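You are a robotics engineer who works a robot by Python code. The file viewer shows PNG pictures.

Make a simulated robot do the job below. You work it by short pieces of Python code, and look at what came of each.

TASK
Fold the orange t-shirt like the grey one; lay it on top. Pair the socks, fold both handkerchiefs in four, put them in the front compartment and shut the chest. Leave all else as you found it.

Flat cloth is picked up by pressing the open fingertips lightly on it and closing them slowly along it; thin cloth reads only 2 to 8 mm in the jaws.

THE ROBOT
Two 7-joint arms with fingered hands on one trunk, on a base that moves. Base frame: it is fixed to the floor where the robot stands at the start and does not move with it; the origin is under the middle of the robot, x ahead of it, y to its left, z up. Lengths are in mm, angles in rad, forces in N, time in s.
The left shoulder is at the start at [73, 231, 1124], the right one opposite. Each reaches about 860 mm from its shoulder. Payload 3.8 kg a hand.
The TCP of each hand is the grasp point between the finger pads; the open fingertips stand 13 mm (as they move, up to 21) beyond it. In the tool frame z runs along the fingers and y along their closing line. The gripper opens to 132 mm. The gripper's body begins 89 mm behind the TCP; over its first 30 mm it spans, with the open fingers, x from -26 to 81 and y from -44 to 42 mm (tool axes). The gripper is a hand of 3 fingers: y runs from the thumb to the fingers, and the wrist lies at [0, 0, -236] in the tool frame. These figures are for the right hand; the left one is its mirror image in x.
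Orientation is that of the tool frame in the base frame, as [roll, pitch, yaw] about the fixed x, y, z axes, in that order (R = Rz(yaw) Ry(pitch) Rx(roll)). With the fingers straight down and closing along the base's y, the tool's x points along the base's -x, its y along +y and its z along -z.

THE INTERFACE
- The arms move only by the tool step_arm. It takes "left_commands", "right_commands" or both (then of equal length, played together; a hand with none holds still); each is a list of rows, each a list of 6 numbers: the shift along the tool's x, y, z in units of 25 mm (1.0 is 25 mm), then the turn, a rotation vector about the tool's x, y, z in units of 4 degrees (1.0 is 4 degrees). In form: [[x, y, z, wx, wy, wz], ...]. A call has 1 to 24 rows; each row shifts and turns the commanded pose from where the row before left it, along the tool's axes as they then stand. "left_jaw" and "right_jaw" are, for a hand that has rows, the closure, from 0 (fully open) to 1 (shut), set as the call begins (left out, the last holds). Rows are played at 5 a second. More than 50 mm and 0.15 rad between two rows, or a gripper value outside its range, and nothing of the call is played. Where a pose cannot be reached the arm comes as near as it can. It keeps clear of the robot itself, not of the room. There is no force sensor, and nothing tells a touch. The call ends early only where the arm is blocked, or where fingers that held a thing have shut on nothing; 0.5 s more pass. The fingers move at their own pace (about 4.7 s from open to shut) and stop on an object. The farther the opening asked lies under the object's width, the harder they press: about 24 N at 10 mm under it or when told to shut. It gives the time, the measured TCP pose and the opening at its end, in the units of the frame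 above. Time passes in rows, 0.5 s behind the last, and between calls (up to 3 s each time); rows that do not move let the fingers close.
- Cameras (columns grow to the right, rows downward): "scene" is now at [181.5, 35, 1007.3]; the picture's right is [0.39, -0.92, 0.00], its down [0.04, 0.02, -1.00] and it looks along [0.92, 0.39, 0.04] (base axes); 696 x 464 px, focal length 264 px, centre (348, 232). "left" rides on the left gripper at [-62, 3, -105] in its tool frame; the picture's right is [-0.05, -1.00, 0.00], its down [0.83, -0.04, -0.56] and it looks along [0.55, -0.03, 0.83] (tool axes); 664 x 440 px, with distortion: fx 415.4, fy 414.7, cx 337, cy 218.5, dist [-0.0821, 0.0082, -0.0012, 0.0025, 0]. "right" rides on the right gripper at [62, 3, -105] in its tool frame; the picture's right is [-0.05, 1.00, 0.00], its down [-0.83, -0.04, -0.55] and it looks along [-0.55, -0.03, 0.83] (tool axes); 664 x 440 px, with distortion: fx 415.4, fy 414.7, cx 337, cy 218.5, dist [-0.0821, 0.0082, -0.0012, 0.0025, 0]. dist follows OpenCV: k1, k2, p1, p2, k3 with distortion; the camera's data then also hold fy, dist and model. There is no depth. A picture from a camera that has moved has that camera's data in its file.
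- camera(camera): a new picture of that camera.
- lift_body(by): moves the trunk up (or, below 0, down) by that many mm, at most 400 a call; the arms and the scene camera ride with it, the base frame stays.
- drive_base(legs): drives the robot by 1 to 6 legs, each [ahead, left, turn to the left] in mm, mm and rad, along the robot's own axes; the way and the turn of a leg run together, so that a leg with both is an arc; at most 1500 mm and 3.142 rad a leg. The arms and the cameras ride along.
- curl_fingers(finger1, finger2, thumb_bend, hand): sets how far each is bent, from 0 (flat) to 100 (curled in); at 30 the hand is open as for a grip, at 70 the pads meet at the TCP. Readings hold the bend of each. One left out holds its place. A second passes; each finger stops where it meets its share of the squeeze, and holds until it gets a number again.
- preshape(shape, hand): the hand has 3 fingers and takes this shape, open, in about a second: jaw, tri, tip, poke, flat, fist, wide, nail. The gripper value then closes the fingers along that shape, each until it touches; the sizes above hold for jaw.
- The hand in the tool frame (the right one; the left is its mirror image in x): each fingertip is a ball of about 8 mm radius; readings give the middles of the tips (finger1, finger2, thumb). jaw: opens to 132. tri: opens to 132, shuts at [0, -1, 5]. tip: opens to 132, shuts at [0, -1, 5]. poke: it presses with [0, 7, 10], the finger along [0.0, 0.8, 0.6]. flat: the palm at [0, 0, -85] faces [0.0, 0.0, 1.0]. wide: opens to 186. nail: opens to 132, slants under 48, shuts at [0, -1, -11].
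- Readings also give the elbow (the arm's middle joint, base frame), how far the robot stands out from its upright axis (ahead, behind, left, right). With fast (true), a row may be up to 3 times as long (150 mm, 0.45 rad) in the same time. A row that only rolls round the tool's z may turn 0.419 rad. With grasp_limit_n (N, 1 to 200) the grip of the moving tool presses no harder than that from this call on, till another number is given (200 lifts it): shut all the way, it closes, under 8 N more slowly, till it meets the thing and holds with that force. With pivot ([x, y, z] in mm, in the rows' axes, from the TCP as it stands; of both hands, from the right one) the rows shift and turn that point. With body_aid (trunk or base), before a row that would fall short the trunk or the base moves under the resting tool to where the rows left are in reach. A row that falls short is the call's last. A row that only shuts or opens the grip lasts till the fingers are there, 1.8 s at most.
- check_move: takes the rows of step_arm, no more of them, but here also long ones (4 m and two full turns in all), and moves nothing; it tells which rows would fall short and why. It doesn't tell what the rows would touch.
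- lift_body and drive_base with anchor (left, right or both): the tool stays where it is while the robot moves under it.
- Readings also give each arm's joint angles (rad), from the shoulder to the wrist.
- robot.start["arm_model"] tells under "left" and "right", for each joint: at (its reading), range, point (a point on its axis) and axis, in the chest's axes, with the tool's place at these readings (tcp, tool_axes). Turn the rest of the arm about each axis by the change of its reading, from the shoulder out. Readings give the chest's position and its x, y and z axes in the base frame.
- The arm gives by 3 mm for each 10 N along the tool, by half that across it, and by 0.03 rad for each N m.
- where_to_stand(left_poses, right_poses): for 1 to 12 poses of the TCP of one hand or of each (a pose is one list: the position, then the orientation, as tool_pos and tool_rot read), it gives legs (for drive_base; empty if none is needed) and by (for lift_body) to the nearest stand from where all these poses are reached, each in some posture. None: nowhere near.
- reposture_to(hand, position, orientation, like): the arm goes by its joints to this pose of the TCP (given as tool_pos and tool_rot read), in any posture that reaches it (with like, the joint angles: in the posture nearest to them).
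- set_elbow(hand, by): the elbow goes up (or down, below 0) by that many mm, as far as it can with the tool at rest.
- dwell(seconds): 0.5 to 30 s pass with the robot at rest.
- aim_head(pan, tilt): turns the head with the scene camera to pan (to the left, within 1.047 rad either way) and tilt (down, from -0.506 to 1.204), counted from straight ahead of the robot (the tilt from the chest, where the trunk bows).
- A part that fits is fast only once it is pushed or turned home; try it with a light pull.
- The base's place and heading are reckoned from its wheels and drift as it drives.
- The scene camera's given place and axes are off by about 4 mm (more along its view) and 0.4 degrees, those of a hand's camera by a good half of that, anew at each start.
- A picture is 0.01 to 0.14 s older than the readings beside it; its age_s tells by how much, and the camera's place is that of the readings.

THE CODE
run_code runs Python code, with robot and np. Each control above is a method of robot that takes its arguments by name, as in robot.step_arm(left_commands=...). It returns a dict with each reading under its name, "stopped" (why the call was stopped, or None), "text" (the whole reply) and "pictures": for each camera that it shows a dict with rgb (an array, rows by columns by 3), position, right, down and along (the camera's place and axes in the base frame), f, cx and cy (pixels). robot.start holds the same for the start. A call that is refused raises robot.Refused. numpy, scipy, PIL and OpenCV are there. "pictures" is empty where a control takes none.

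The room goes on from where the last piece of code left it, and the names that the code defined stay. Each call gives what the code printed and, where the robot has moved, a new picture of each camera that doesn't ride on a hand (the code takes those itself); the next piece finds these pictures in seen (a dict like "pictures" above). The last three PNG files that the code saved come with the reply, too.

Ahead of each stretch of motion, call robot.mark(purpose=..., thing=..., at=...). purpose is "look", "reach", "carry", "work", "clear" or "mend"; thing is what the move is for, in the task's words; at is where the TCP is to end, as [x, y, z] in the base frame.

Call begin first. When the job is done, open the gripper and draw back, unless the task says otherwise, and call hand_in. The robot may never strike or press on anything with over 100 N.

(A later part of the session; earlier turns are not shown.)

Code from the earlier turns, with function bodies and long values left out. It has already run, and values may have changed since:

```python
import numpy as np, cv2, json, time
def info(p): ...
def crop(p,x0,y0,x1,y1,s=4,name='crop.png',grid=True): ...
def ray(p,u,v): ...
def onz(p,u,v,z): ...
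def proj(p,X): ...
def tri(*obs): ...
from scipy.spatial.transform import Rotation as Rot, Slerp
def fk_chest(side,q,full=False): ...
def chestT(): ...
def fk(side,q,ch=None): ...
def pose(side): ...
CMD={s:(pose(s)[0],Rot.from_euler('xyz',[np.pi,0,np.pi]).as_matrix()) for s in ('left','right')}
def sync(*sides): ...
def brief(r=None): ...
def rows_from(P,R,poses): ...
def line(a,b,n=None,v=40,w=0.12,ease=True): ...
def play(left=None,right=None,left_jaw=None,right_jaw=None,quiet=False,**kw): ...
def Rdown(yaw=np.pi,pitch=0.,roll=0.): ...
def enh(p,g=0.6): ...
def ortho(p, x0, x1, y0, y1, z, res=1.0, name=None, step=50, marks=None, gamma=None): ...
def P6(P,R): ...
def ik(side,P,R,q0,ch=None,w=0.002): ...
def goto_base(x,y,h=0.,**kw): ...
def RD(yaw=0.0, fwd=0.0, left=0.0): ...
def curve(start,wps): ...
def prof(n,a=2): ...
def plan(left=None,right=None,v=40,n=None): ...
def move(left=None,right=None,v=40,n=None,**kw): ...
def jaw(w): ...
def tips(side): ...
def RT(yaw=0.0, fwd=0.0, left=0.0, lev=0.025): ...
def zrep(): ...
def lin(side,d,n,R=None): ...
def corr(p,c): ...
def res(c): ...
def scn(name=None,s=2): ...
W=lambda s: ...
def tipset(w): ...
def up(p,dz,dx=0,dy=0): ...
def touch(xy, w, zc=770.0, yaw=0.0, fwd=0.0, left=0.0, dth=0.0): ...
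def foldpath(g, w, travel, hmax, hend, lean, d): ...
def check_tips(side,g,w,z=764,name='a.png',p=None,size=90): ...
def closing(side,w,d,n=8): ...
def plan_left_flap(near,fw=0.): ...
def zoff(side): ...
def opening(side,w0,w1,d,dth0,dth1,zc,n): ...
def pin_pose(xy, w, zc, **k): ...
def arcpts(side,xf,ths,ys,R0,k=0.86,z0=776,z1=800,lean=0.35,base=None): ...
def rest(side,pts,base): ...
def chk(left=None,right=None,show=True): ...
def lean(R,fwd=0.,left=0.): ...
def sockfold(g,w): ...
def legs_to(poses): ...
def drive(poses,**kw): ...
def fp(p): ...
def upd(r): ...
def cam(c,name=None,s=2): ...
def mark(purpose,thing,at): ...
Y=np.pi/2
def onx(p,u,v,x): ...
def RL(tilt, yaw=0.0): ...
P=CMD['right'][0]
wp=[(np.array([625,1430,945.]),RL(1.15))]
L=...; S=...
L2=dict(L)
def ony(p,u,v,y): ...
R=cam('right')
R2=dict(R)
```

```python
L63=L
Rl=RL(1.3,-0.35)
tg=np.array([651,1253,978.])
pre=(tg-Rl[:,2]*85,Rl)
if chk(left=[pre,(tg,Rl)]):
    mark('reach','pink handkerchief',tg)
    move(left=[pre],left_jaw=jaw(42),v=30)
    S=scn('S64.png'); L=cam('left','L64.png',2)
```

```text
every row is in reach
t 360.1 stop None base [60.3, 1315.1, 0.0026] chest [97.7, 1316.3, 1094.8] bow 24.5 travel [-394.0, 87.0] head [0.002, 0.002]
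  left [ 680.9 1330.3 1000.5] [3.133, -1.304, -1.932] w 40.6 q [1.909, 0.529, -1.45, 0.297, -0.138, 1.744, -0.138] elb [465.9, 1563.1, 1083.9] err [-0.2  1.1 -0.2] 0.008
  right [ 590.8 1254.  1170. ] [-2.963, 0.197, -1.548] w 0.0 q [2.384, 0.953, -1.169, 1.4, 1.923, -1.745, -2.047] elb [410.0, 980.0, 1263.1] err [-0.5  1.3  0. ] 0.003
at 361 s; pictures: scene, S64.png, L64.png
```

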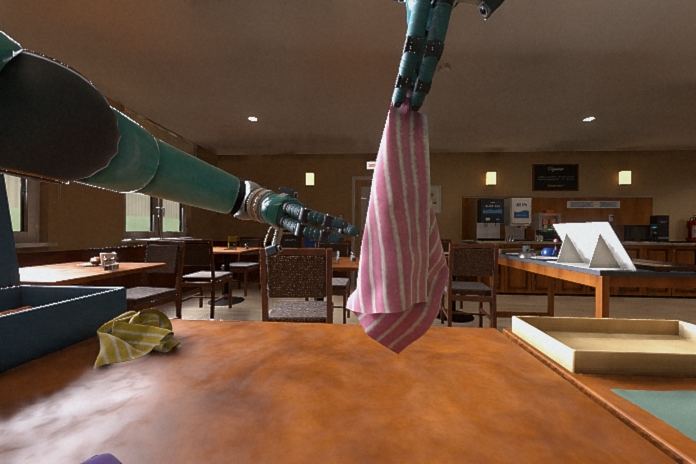

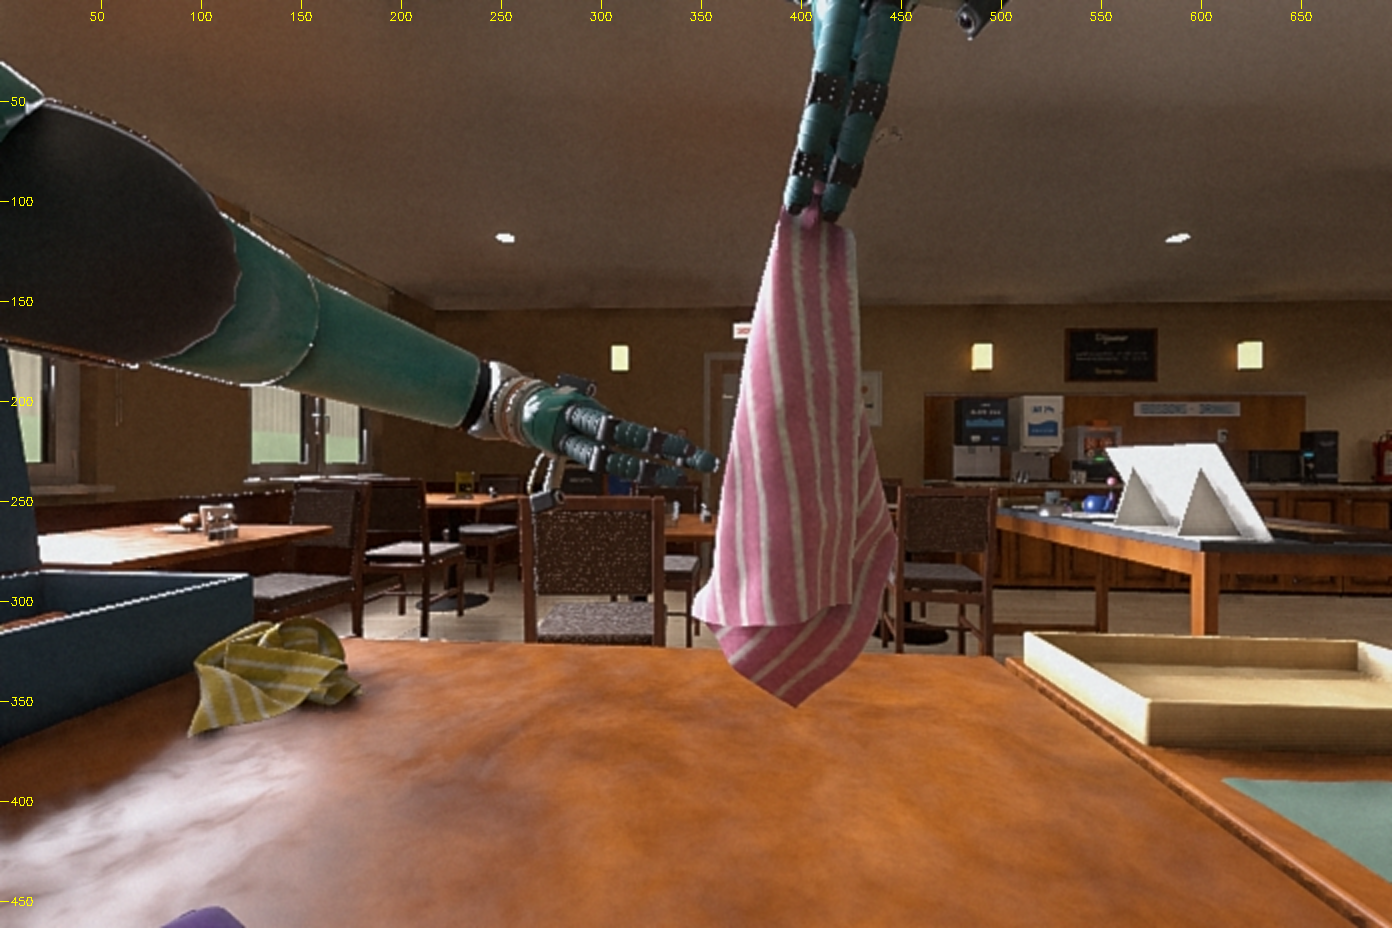

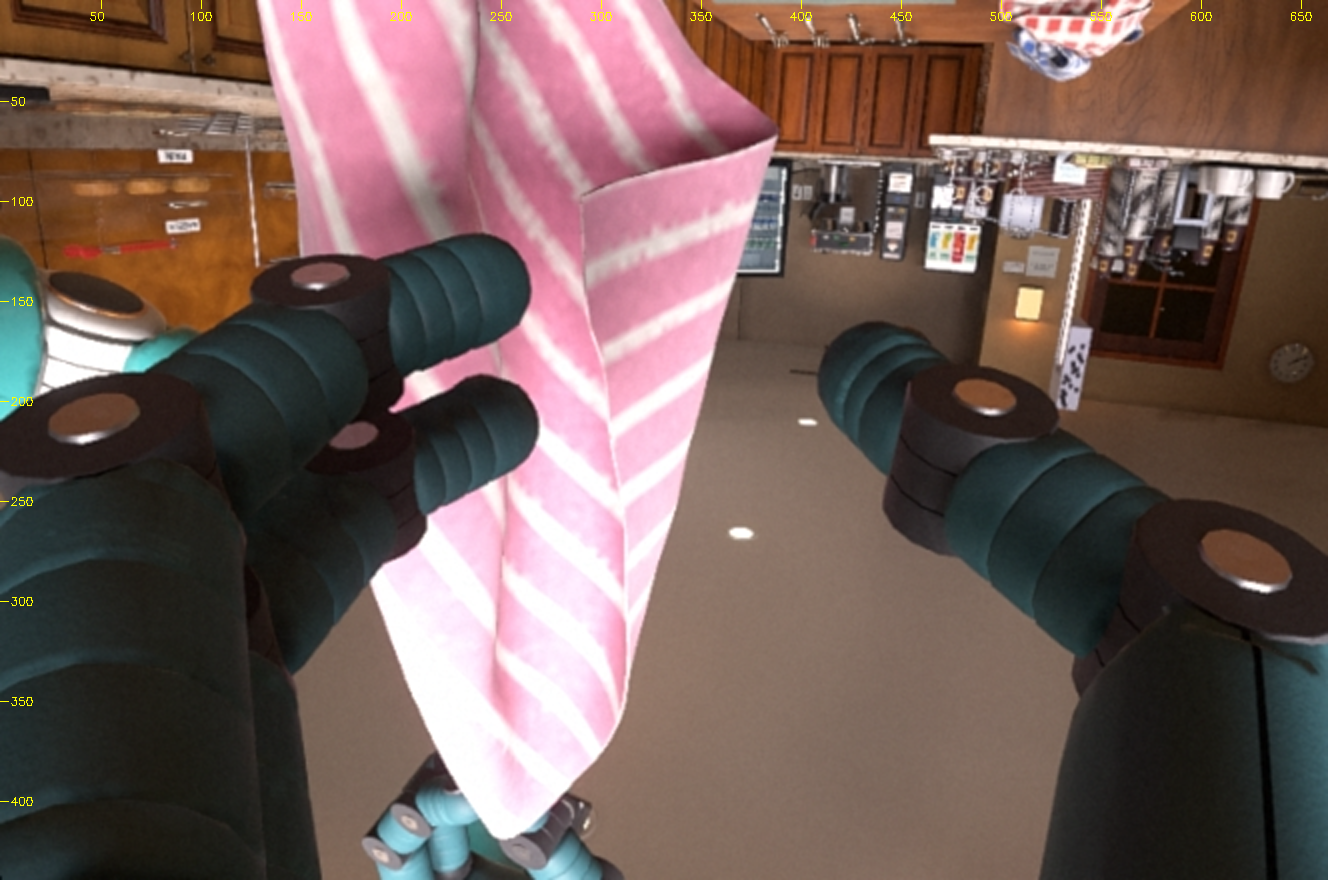

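```python
print('C',tri((L63,371,213),(L,290,98)))
print('foldbottom',tri((L63,386,190),(L,387,67)))
print('s1',tri((L63,367,224),(L,293,140)))
print('s2',tri((L63,363,250),(L,301,178)))
print('s3',tri((L63,362,282),(L,305,214)))
print('s4',tri((L63,361,316),(L,310,247)))
print(tips('left'))
```

```text
C (array([ 646.3, 1292.1,  972.6]), [2.5, 2.5])
foldbottom (array([ 664.3, 1219.3,  960.6]), [1.4, 1.4])
s1 (array([ 645. , 1285.3,  985.4]), [6.7, 6.7])
s2 (array([ 644.6, 1276.3, 1004.2]), [5.6, 5.6])
s3 (array([ 645.7, 1273.8, 1024.7]), [2.5, 2.5])
s4 (array([ 646.7, 1270. , 1047. ]), [1.9, 1.9])
[[ 653.3 1339.8  988.6]
 [ 650.4 1333.6 1010.6]
 [ 708.1 1315.6  999.1]]
at 361 s; pictures: none, as the robot has not moved
```

```python
Rl=RL(1.35,-0.25)
wp=[(np.array([658,1316,995.]),Rl),(np.array([650,1275,989.]),Rl)]
if chk(left=wp):
    mark('reach','pink handkerchief',wp[-1][0])
    move(left=wp,v=16)
    L=cam('left','L65.png',2)
```

```text
every row is in reach
t 363.3 stop None base [60.3, 1315.1, 0.0026] chest [97.7, 1316.1, 1094.8] bow 24.5 travel [-394.0, 87.0] head [0.002, 0.002]
  left [ 649.8 1275.9  989.1] [3.119, -1.348, -1.825] w 40.6 q [1.838, 0.761, -1.41, 0.976, -0.12, 1.22, -0.079] elb [454.0, 1641.1, 1084.9] err [-0.2  0.9  0.1] 0.003
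  right [ 590.8 1253.7 1170. ] [-2.963, 0.197, -1.548] w 0.0 q [2.384, 0.953, -1.169, 1.4, 1.923, -1.745, -2.047] elb [410.0, 980.0, 1263.1] err [-0.5  1.   0. ] 0.003
at 363 s; pictures: scene, L65.png
```

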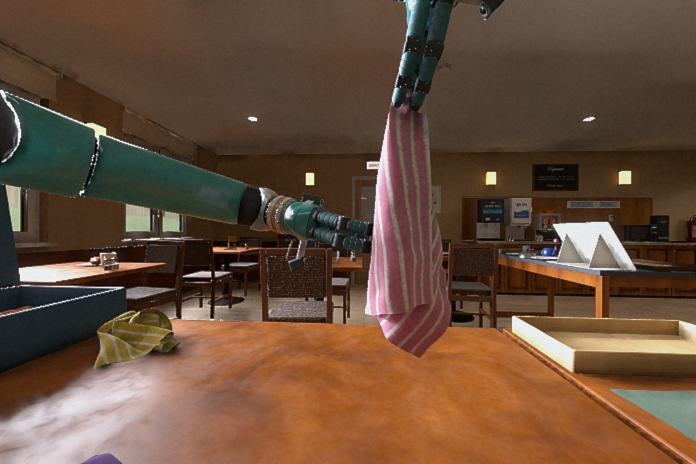

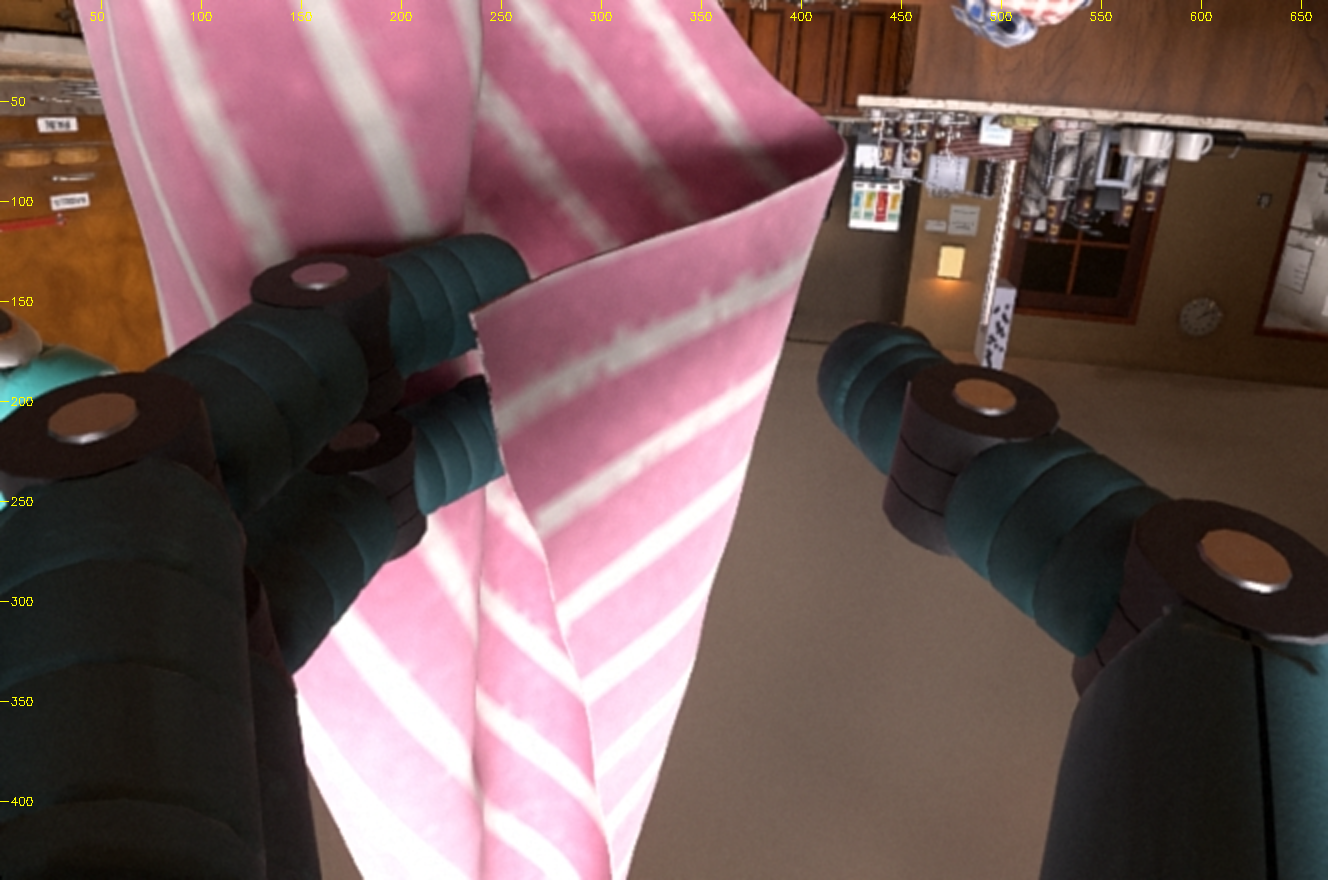

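```python
P,Rl=CMD['left']
dv=np.array([0,-21,-3.])
rows=[(P+dv*min(1,(i+1)/2.5),Rl) for i in range(10)]
play(left=rows,left_jaw=1.0)
L=cam('left','L66.png',2)
```

```text
t 366.6 stop None base [60.3, 1315.1, 0.0026] chest [97.8, 1316.2, 1094.1] bow 24.6 travel [-394.0, 87.0] head [0.002, 0.002]
  left [ 650.5 1255.3  986.5] [3.119, -1.348, -1.825] w 0.0 q [1.864, 0.717, -1.447, 0.951, -0.087, 1.194, -0.091] elb [458.0, 1625.0, 1086.0] err [0.5 1.3 0.5] 0.003
  right [ 590.8 1253.7 1170. ] [-2.965, 0.197, -1.548] w 0.0 q [2.386, 0.953, -1.168, 1.4, 1.923, -1.747, -2.047] elb [410.1, 980.1, 1261.9] err [-0.5  1.   0. ] 0.002
at 367 s; pictures: scene, L66.png
```

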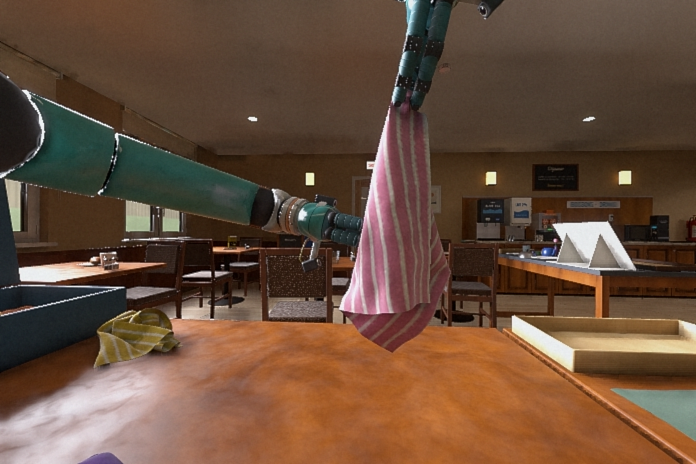

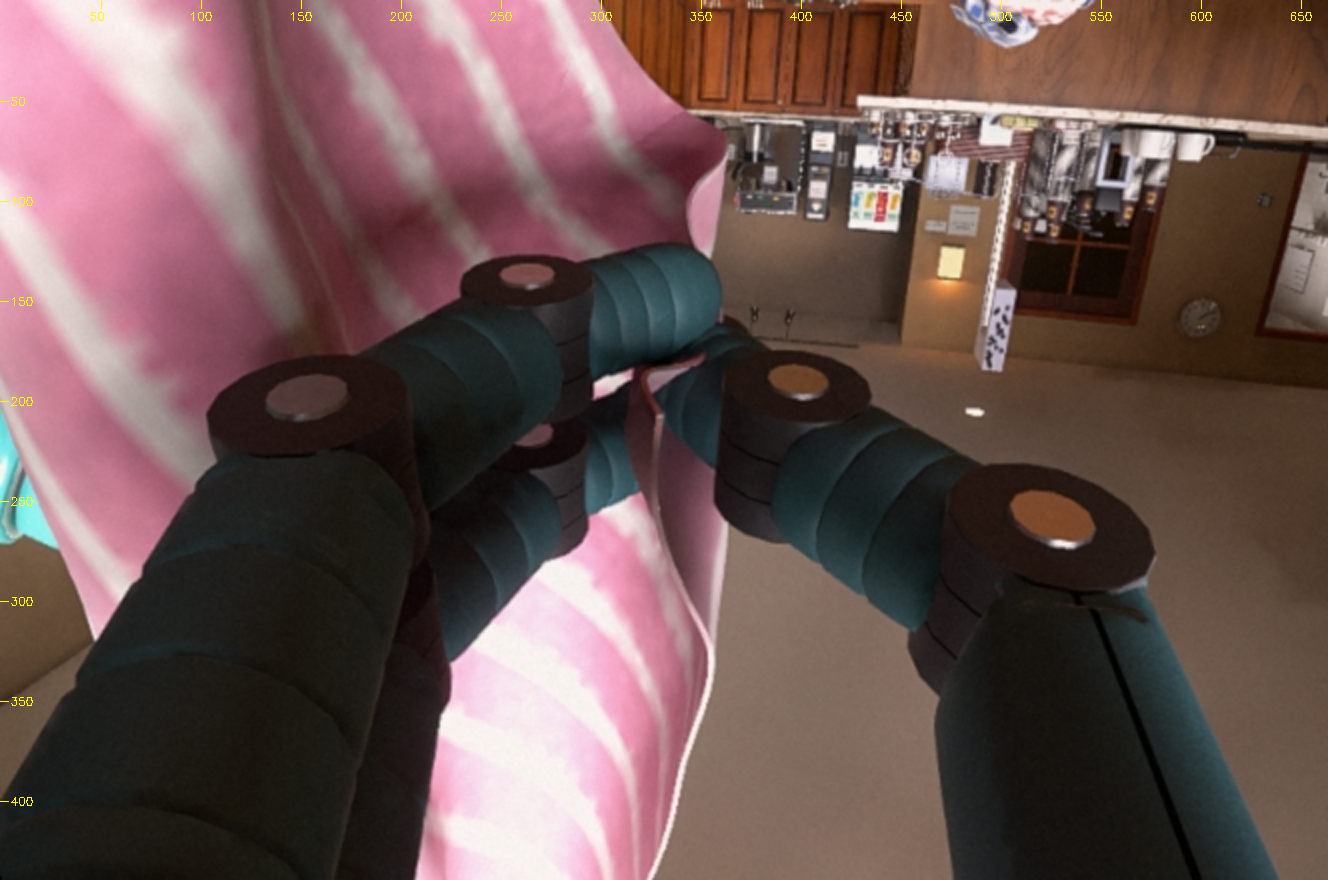

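```python
wl=[(np.array([620,1345,1010.]),RL(0.85,-0.12)),(np.array([560,1400,1055.]),RL(0.35)),(np.array([520,1410,1070.]),RL(0.1))]
wr=[(np.array([575,1240,1140.]),RT(Y,0.15,0.15)),(np.array([545,1222,1095.]),RT(Y,0.05,0.1)),(np.array([520,1215,1070.]),RT(Y,0,0.1))]
pl=plan(wl,wr,v=25); print([round(np.linalg.norm(a[0]-b[0])) for a,b in zip(pl['left'],pl['right'])])
if chk(left=wl,right=wr):
    mark('work','pink handkerchief',wl[-1][0])
    play(**pl)
    S=scn('S67.png')
```

```text
[191, 186, 180, 176, 173, 171, 170, 169, 170, 171, 173, 176, 179, 182, 186, 189, 192, 194, 195]
every row is in reach
t 373.3 stop None base [60.3, 1315.1, 0.0026] chest [97.8, 1316.3, 1095.0] bow 24.5 travel [-394.0, 87.0] head [0.002, 0.002]
  left [ 519.9 1411.1 1069.8] [3.117, -0.099, -1.571] w 0.0 q [2.662, 1.086, -1.817, 1.74, -0.86, 1.419, 1.052] elb [358.9, 1683.2, 1309.9] err [-0.1  1.1 -0.2] 0.001
  right [ 519.9 1215.7 1070.1] [3.122, 0.101, -1.573] w 0.0 q [2.222, 1.096, -1.194, 1.761, 2.026, -1.717, -1.89] elb [405.0, 930.0, 1224.1] err [-0.1  0.7  0.1] 0.006
at 373 s; pictures: scene, S67.png
```

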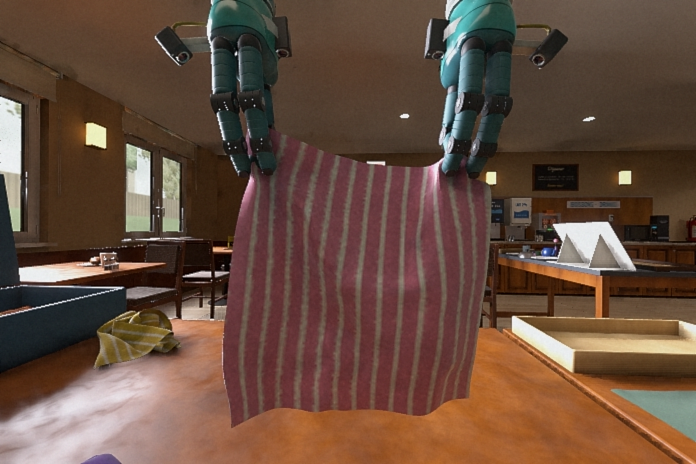

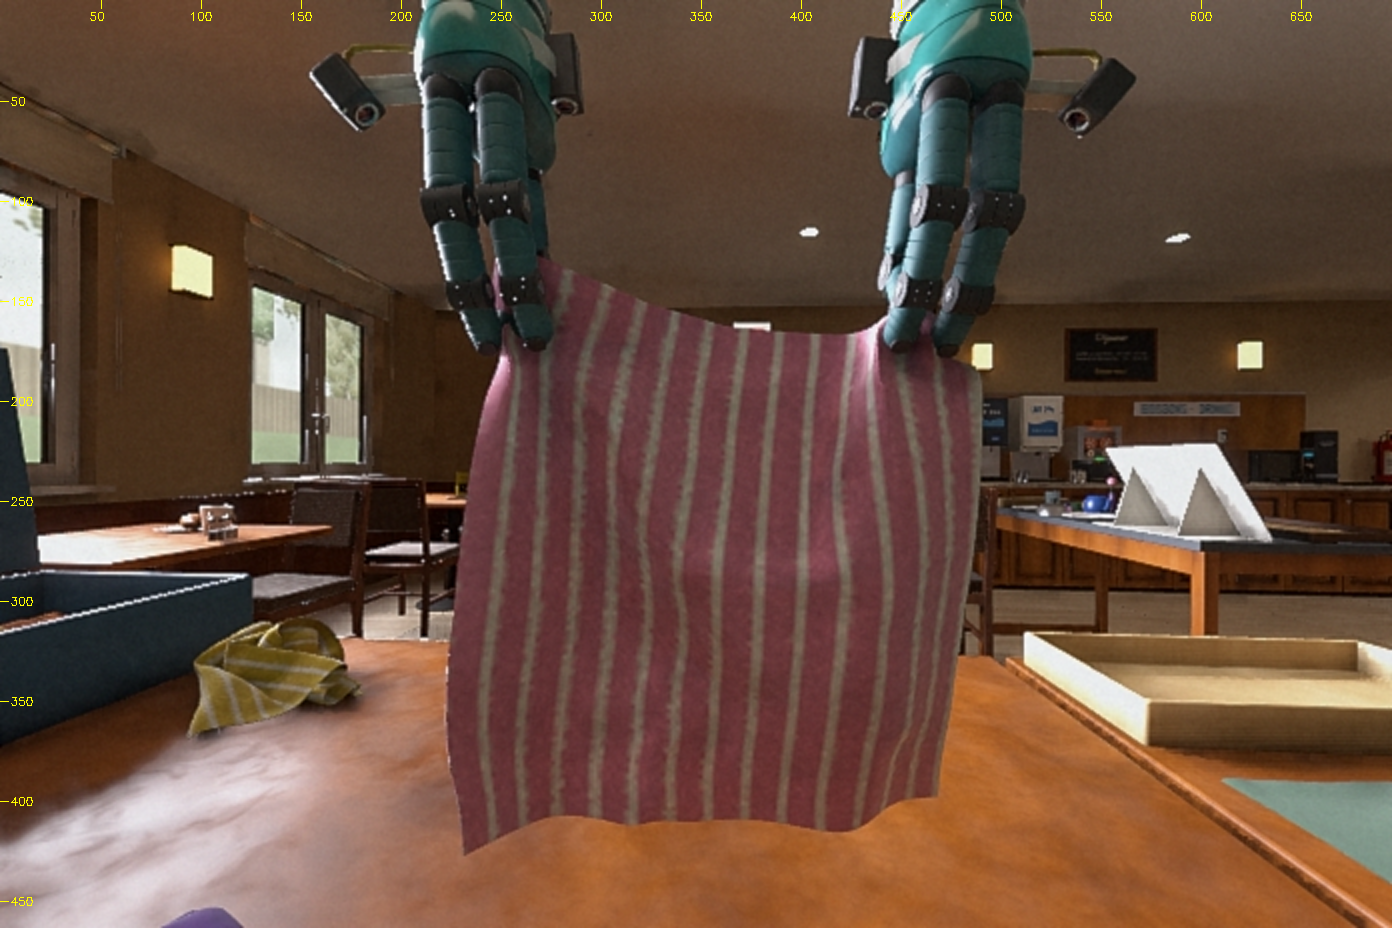

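```python
for uv in [(232,426),(275,408),(350,410),(420,415),(468,398),(490,184),(265,127),(350,162),(420,166),(224,350),(483,280),(228,270)]: print(uv,onx(S,*uv,520))
L=cam('left','L67.png',1); R=cam('right','R67.png',1)
```

```text
(232, 426) [ 520. 1431.  811.]
(275, 408) [ 520.  1389.1  829.5]
(350, 410) [ 520.  1316.1  829.1]
(420, 415) [ 520.  1248.4  825.7]
(468, 398) [ 520.  1202.6  843.1]
(490, 184) [ 520.  1184.3 1049.5]
(265, 127) [ 520.  1402.2 1102.7]
(350, 162) [ 520.  1319.1 1069.4]
(420, 166) [ 520.  1251.5 1066.2]
(224, 350) [ 520.  1439.7  885. ]
(483, 280) [ 520.  1189.7  957.1]
(228, 270) [ 520.  1436.7  963.1]
at 377 s; pictures: L67.png, R67.png
```

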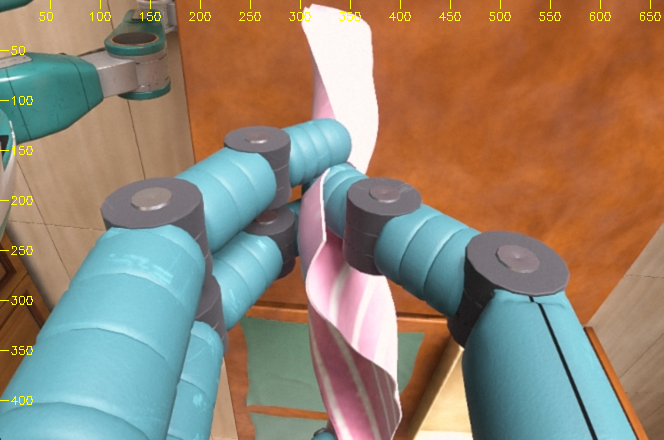

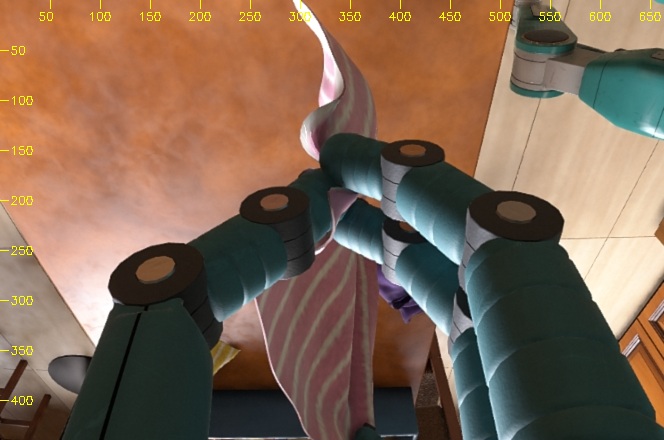

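```python
path=[(465,1040,0.05),(445,1018,0.05),(480,1002,0.0),(545,984,-0.05),(600,944,-0.1),(650,880,-0.1)]
wl=[(np.array([x,1414.,z-11]),RT(Y,f,-0.05)) for x,z,f in path]
wr=[(np.array([x,1211.,z]),RT(Y,f,0.05)) for x,z,f in path]
if chk(left=wl,right=wr):
    mark('work','pink handkerchief',wl[-1][0])
    move(left=wl,right=wr,v=20)
    upd(robot.aim_head(pan=0.0,tilt=0.5))
    S=scn('S68.png'); ortho(S,400,760,1130,1500,762,0.4,'a.png',gamma=0.8)
```

```text
every row is in reach
t 384.1 stop None base [60.3, 1315.1, 0.0026] chest [97.6, 1316.3, 1095.4] bow 24.5 travel [-394.0, 87.0] head [0.002, 0.002]
  left [ 650.2 1414.6  868.8] [3.016, -0.054, -1.569] w 0.0 q [2.178, 0.737, -1.847, 1.161, -1.004, 1.33, 0.73] elb [453.1, 1608.0, 1177.9] err [ 0.2  0.6 -0.2] 0.004
  right [ 649.9 1211.2  879.9] [3.016, 0.052, -1.576] w 0.0 q [1.948, 0.784, -1.368, 1.189, 1.787, -1.576, -2.309] elb [456.8, 999.0, 1122.8] err [-0.1  0.2 -0.1] 0.003
at 385 s; pictures: scene, S68.png, a.png
```

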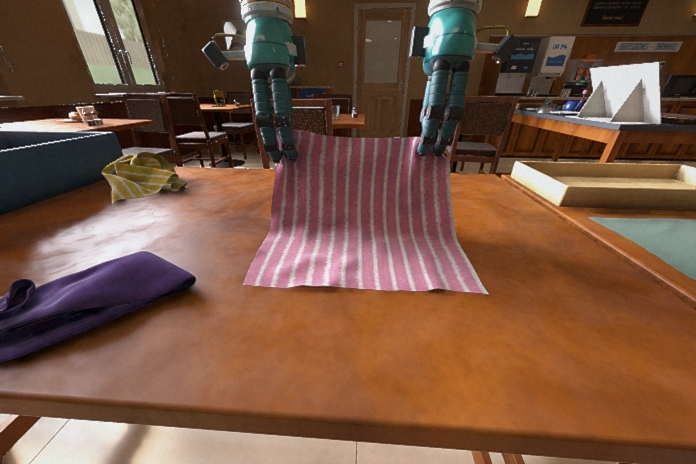

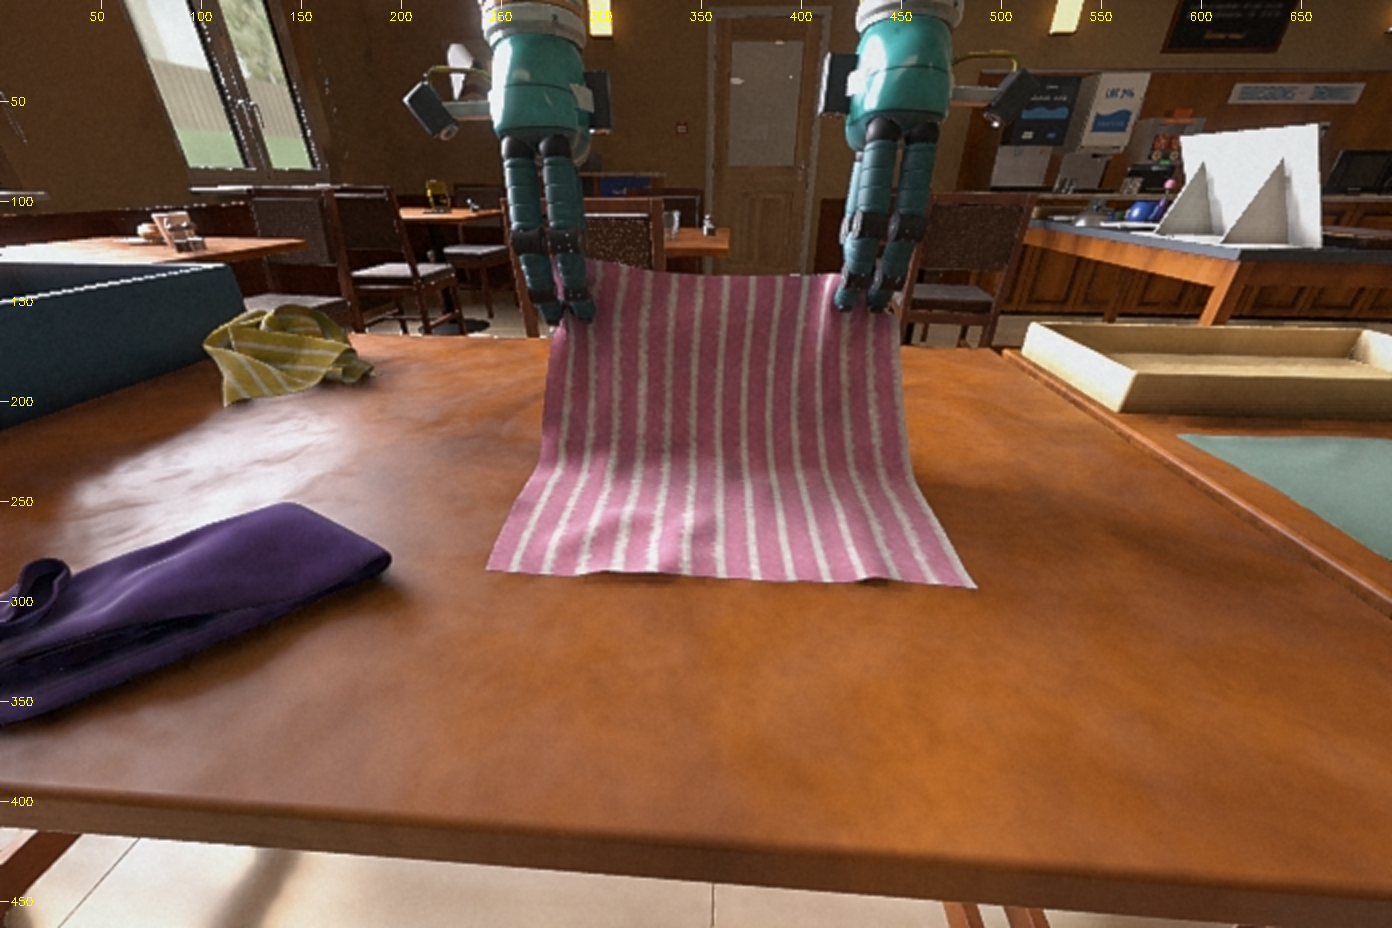

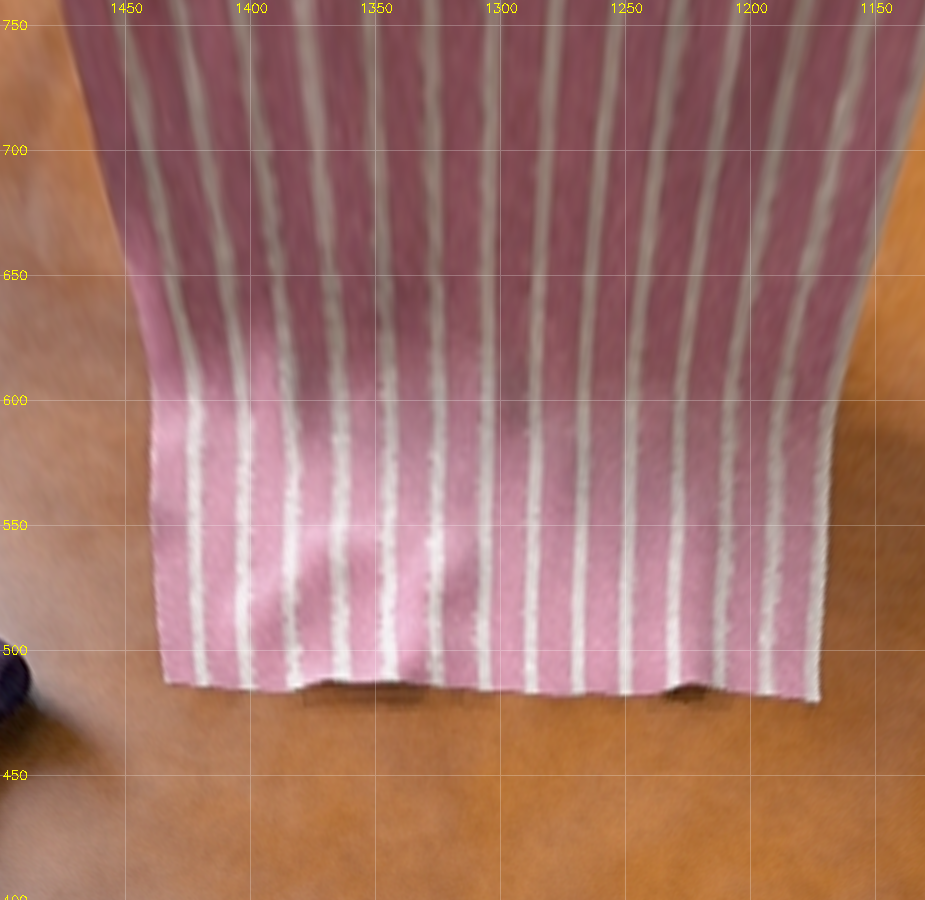

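```python
wr=[(np.array([x,1210.,z]),RT(Y,f,0.03)) for x,z,f in [(615,872,0.0),(570,848,0.15),(527,812,0.28),(503,783,0.33)]]
wl=[(np.array([x,1415.,z]),RT(Y,f,-0.03)) for x,z,f in [(620,862,0.0),(581,840,0.15),(543,808,0.28),(522,783,0.33)]]
if chk(left=wl,right=wr):
    mark('work','pink handkerchief',wl[-1][0])
    move(left=wl,right=wr,v=18)
    S=scn(); crop(S,200,170,520,320,4,'b.png'); L=cam('left','L69.png',1); R=cam('right','R69.png',1)
```

```text
every row is in reach
t 389.0 stop None base [60.3, 1315.1, 0.0026] chest [97.9, 1316.2, 1094.3] bow 24.6 travel [-394.0, 87.0] head [0.002, 0.497]
  left [ 522.5 1416.   783. ] [-2.836, -0.03, -1.58] w 0.0 q [2.283, 0.873, -2.124, 2.147, -1.986, 0.867, 1.895] elb [435.0, 1645.9, 1207.0] err [0.5 1.  0. ] 0.004
  right [ 503.1 1210.7  782.4] [-2.838, 0.032, -1.571] w 0.0 q [1.789, 1.021, -1.555, 2.236, 1.051, -1.304, -1.407] elb [424.1, 917.0, 1094.0] err [ 0.1  0.7 -0.6] 0.006
at 390 s; pictures: scene, b.png, L69.png, R69.png
```

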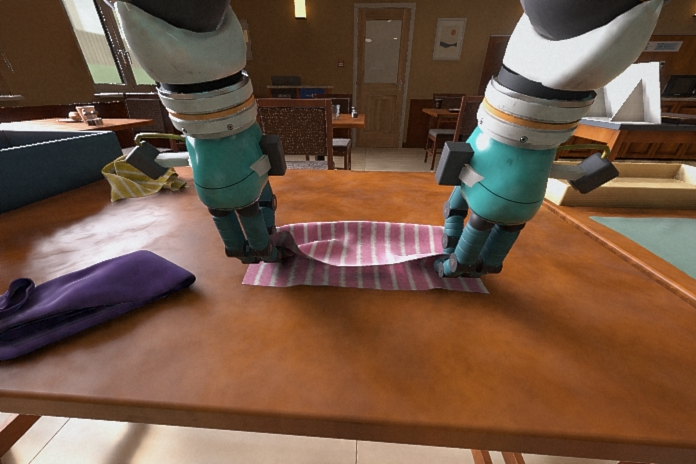

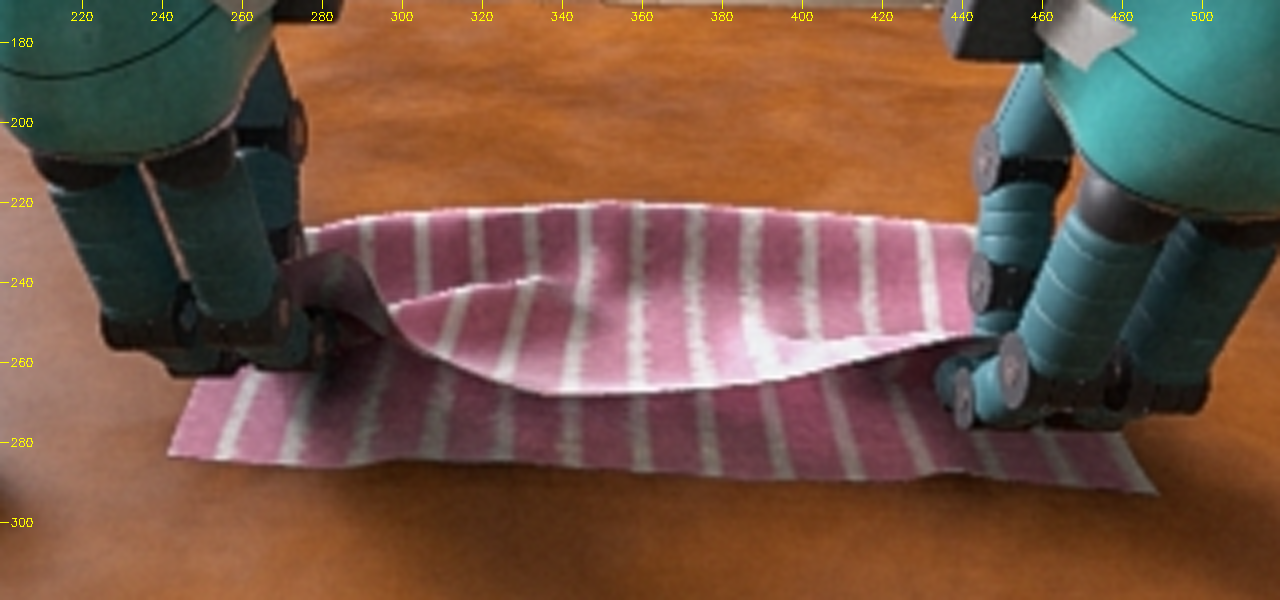

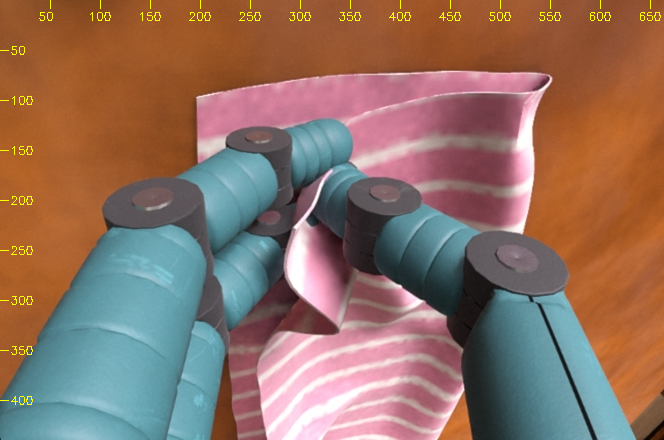

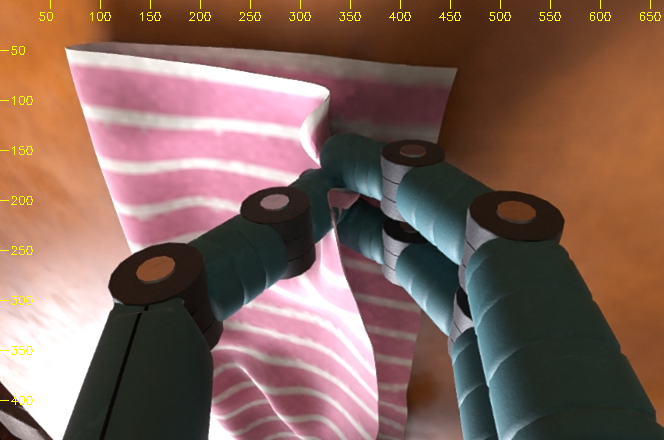

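```python
print('L bottom corner',onz(L,197,97,761),' fold',onz(L,551,78,768),onz(L,527,230,770))
print('R bottom corner',onz(R,457,68,761),' fold',onz(R,66,47,768),onz(R,125,245,770))
print('mid edge',tri((S,345,268),(R,378,400)), onz(S,345,268,768),onz(S,345,268,775))
print('R top corner',onz(R,329,90,770))
print(tips('left'),tips('right'))
```

```text
L bottom corner [ 486.9 1441.2  761. ]  fold [ 602.7 1444.6  768. ] [ 615.9 1378.3  770. ]
R bottom corner [ 473.4 1178.1  761. ]  fold [ 605.1 1170.   768. ] [ 615.4 1259.7  770. ]
mid edge (array([ 492.7, 1322.5,  779.2]), [1.1, 1.1]) [ 509.7 1323.4  768. ] [ 500.2 1323.1  775. ]
R top corner [ 507.7 1182.8  770. ]
[[ 521.2 1427.8  774.8]
 [ 522.5 1403.8  777.2]
 [ 521.9 1415.9  780.1]] [[ 502.2 1198.7  775.8]
 [ 501.3 1222.3  775.2]
 [ 509.3 1210.5  780.3]]
at 390 s; pictures: none, as the robot has not moved
```

```python
gl=(np.array([516,1418,782.]),RT(Y,0.12,-0.02)); gr=(np.array([496,1207,781.]),RT(Y,0.12,0.02))
move(left=[gl],right=[gr],n=3,quiet=True)
w=30
def thumb_at(xy,w,z,dth,yaw=Y,**k):
    g=touch((0,0),w,z-dth/2,yaw=yaw,dth=dth,**k); t=g[0]+g[1]@tipset(w)[2]
    return (g[0]+np.array([xy[0]-t[0],xy[1]-t[1],z-t[2]]),g[1])
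wl=[thumb_at((520,1419),w,777,-5),thumb_at((492,1421),w,775,-5),thumb_at((470,1423),w,800,-5),thumb_at((470,1430),w,860,-2)]
wr=[thumb_at((501,1206),w,776,-5),thumb_at((480,1204),w,775,-5),thumb_at((462,1200),w,800,-5),thumb_at((470,1190),w,860,-2)]
if chk(left=wl,right=wr):
    mark('clear','pink handkerchief',wl[-1][0])
    a=line(CMD['left'],wl[0],n=5)+line(wl[0],wl[1],n=3)+line(wl[1],wl[2],n=2)+line(wl[2],wl[3],n=3)
    b=line(CMD['right'],wr[0],n=5)+line(wr[0],wr[1],n=3)+line(wr[1],wr[2],n=2)+line(wr[2],wr[3],n=3)
    play(left=a,right=b,left_jaw=jaw(w),right_jaw=jaw(w))
    S=scn(); crop(S,200,170,520,320,4,'b.png'); L=cam('left'); R=cam('right')
    ortho(L,430,680,1130,1480,764,0.4,'a.png'); ortho(R,430,680,1130,1480,764,0.4,'c.png')
```

```text
every row is in reach
t 395.4 stop None base [60.3, 1315.1, 0.0026] chest [97.7, 1316.3, 1095.0] bow 24.5 travel [-394.0, 87.0] head [0.002, 0.497]
  left [ 447.8 1431.2  865.5] [3.061, 0.0, -1.571] w 31.0 q [2.428, 1.025, -2.016, 2.154, -1.23, 1.023, 1.377] elb [400.9, 1680.2, 1252.9] err [ 0.4  1.2 -0.1] 0.001
  right [ 447.2 1190.4  865.5] [3.059, 0.004, -1.576] w 30.4 q [1.916, 1.133, -1.403, 2.183, 1.714, -1.426, -1.672] elb [408.9, 899.0, 1144.1] err [-0.2  0.4 -0.1] 0.007
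at 395 s; pictures: scene, b.png, a.png, c.png
```

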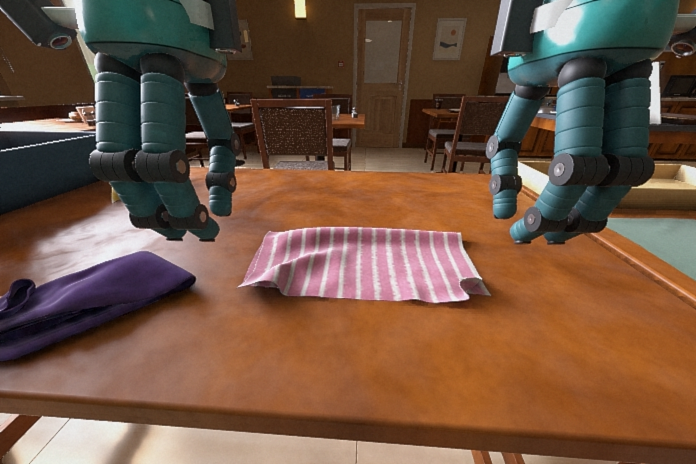

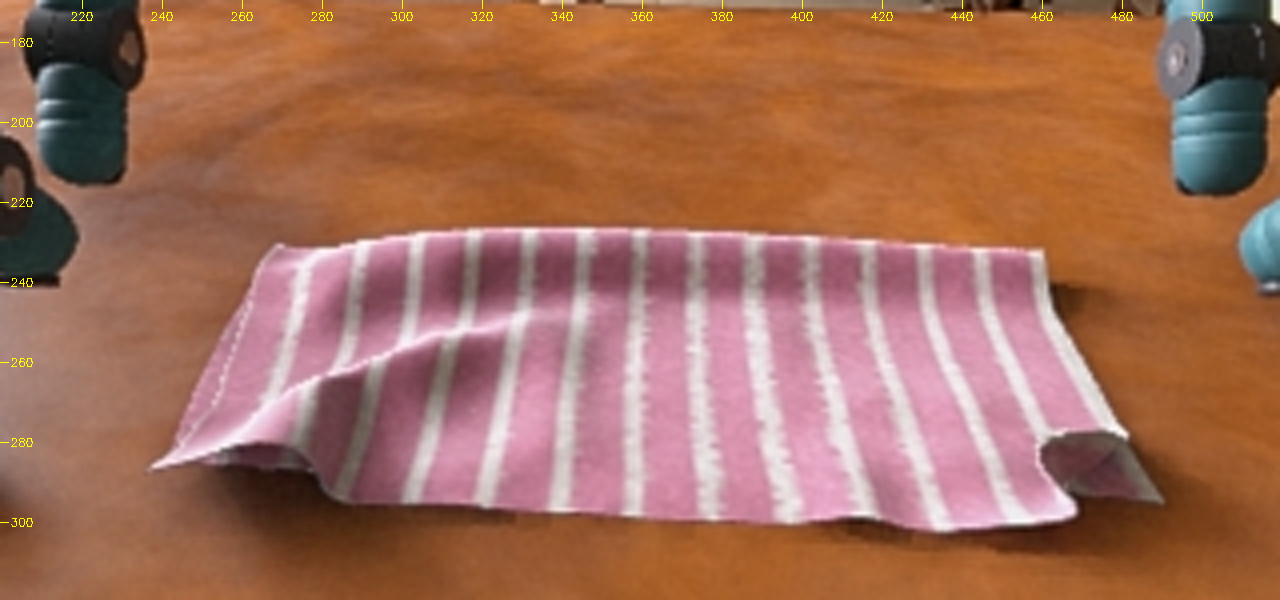

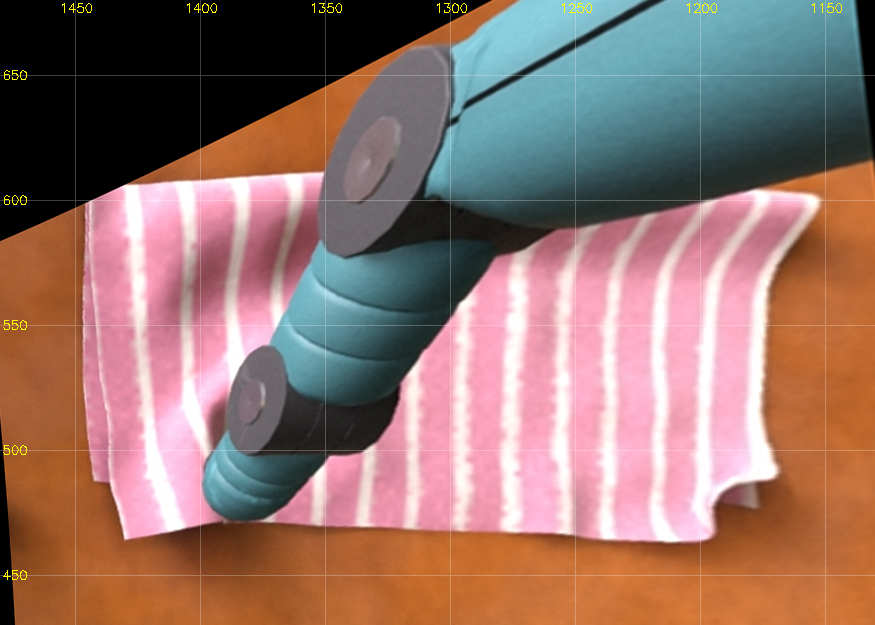

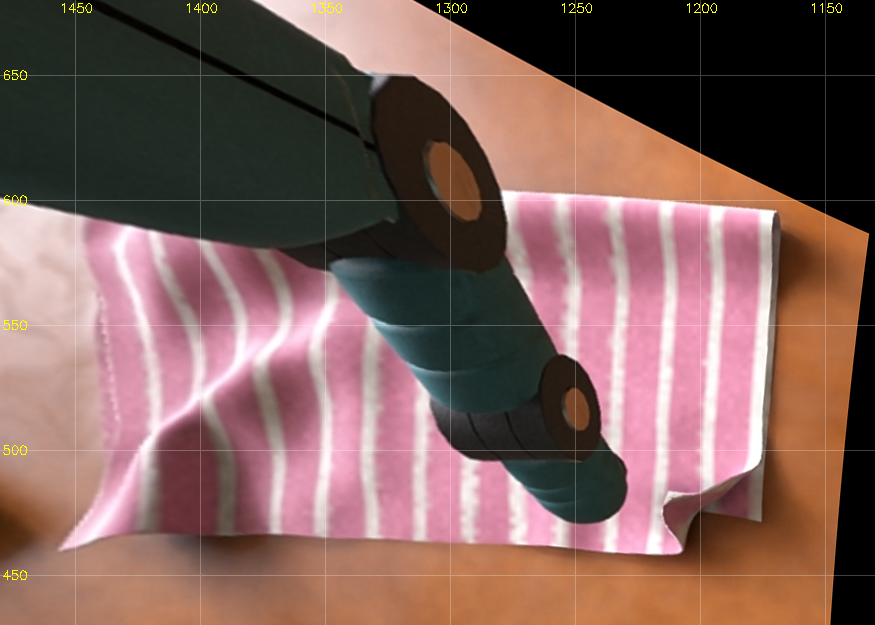

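```python
uv,_=proj(R,np.array([[480,1195,765.]])); u,v=uv[0].astype(int); print(u,v)
crop(R,max(u-90,0),max(v-70,0),u+90,v+70,6,'a.png'); crop(S,430,250,510,315,12,'b.png')
uv,_=proj(L,np.array([[480,1195,765.]])); u,v=uv[0].astype(int); print(u,v)
crop(L,max(u-60,0),max(v-50,0),u+60,min(v+50,440),8,'c.png')
```

```text
255 109
371 387
at 395 s; pictures: a.png, b.png, c.png
```

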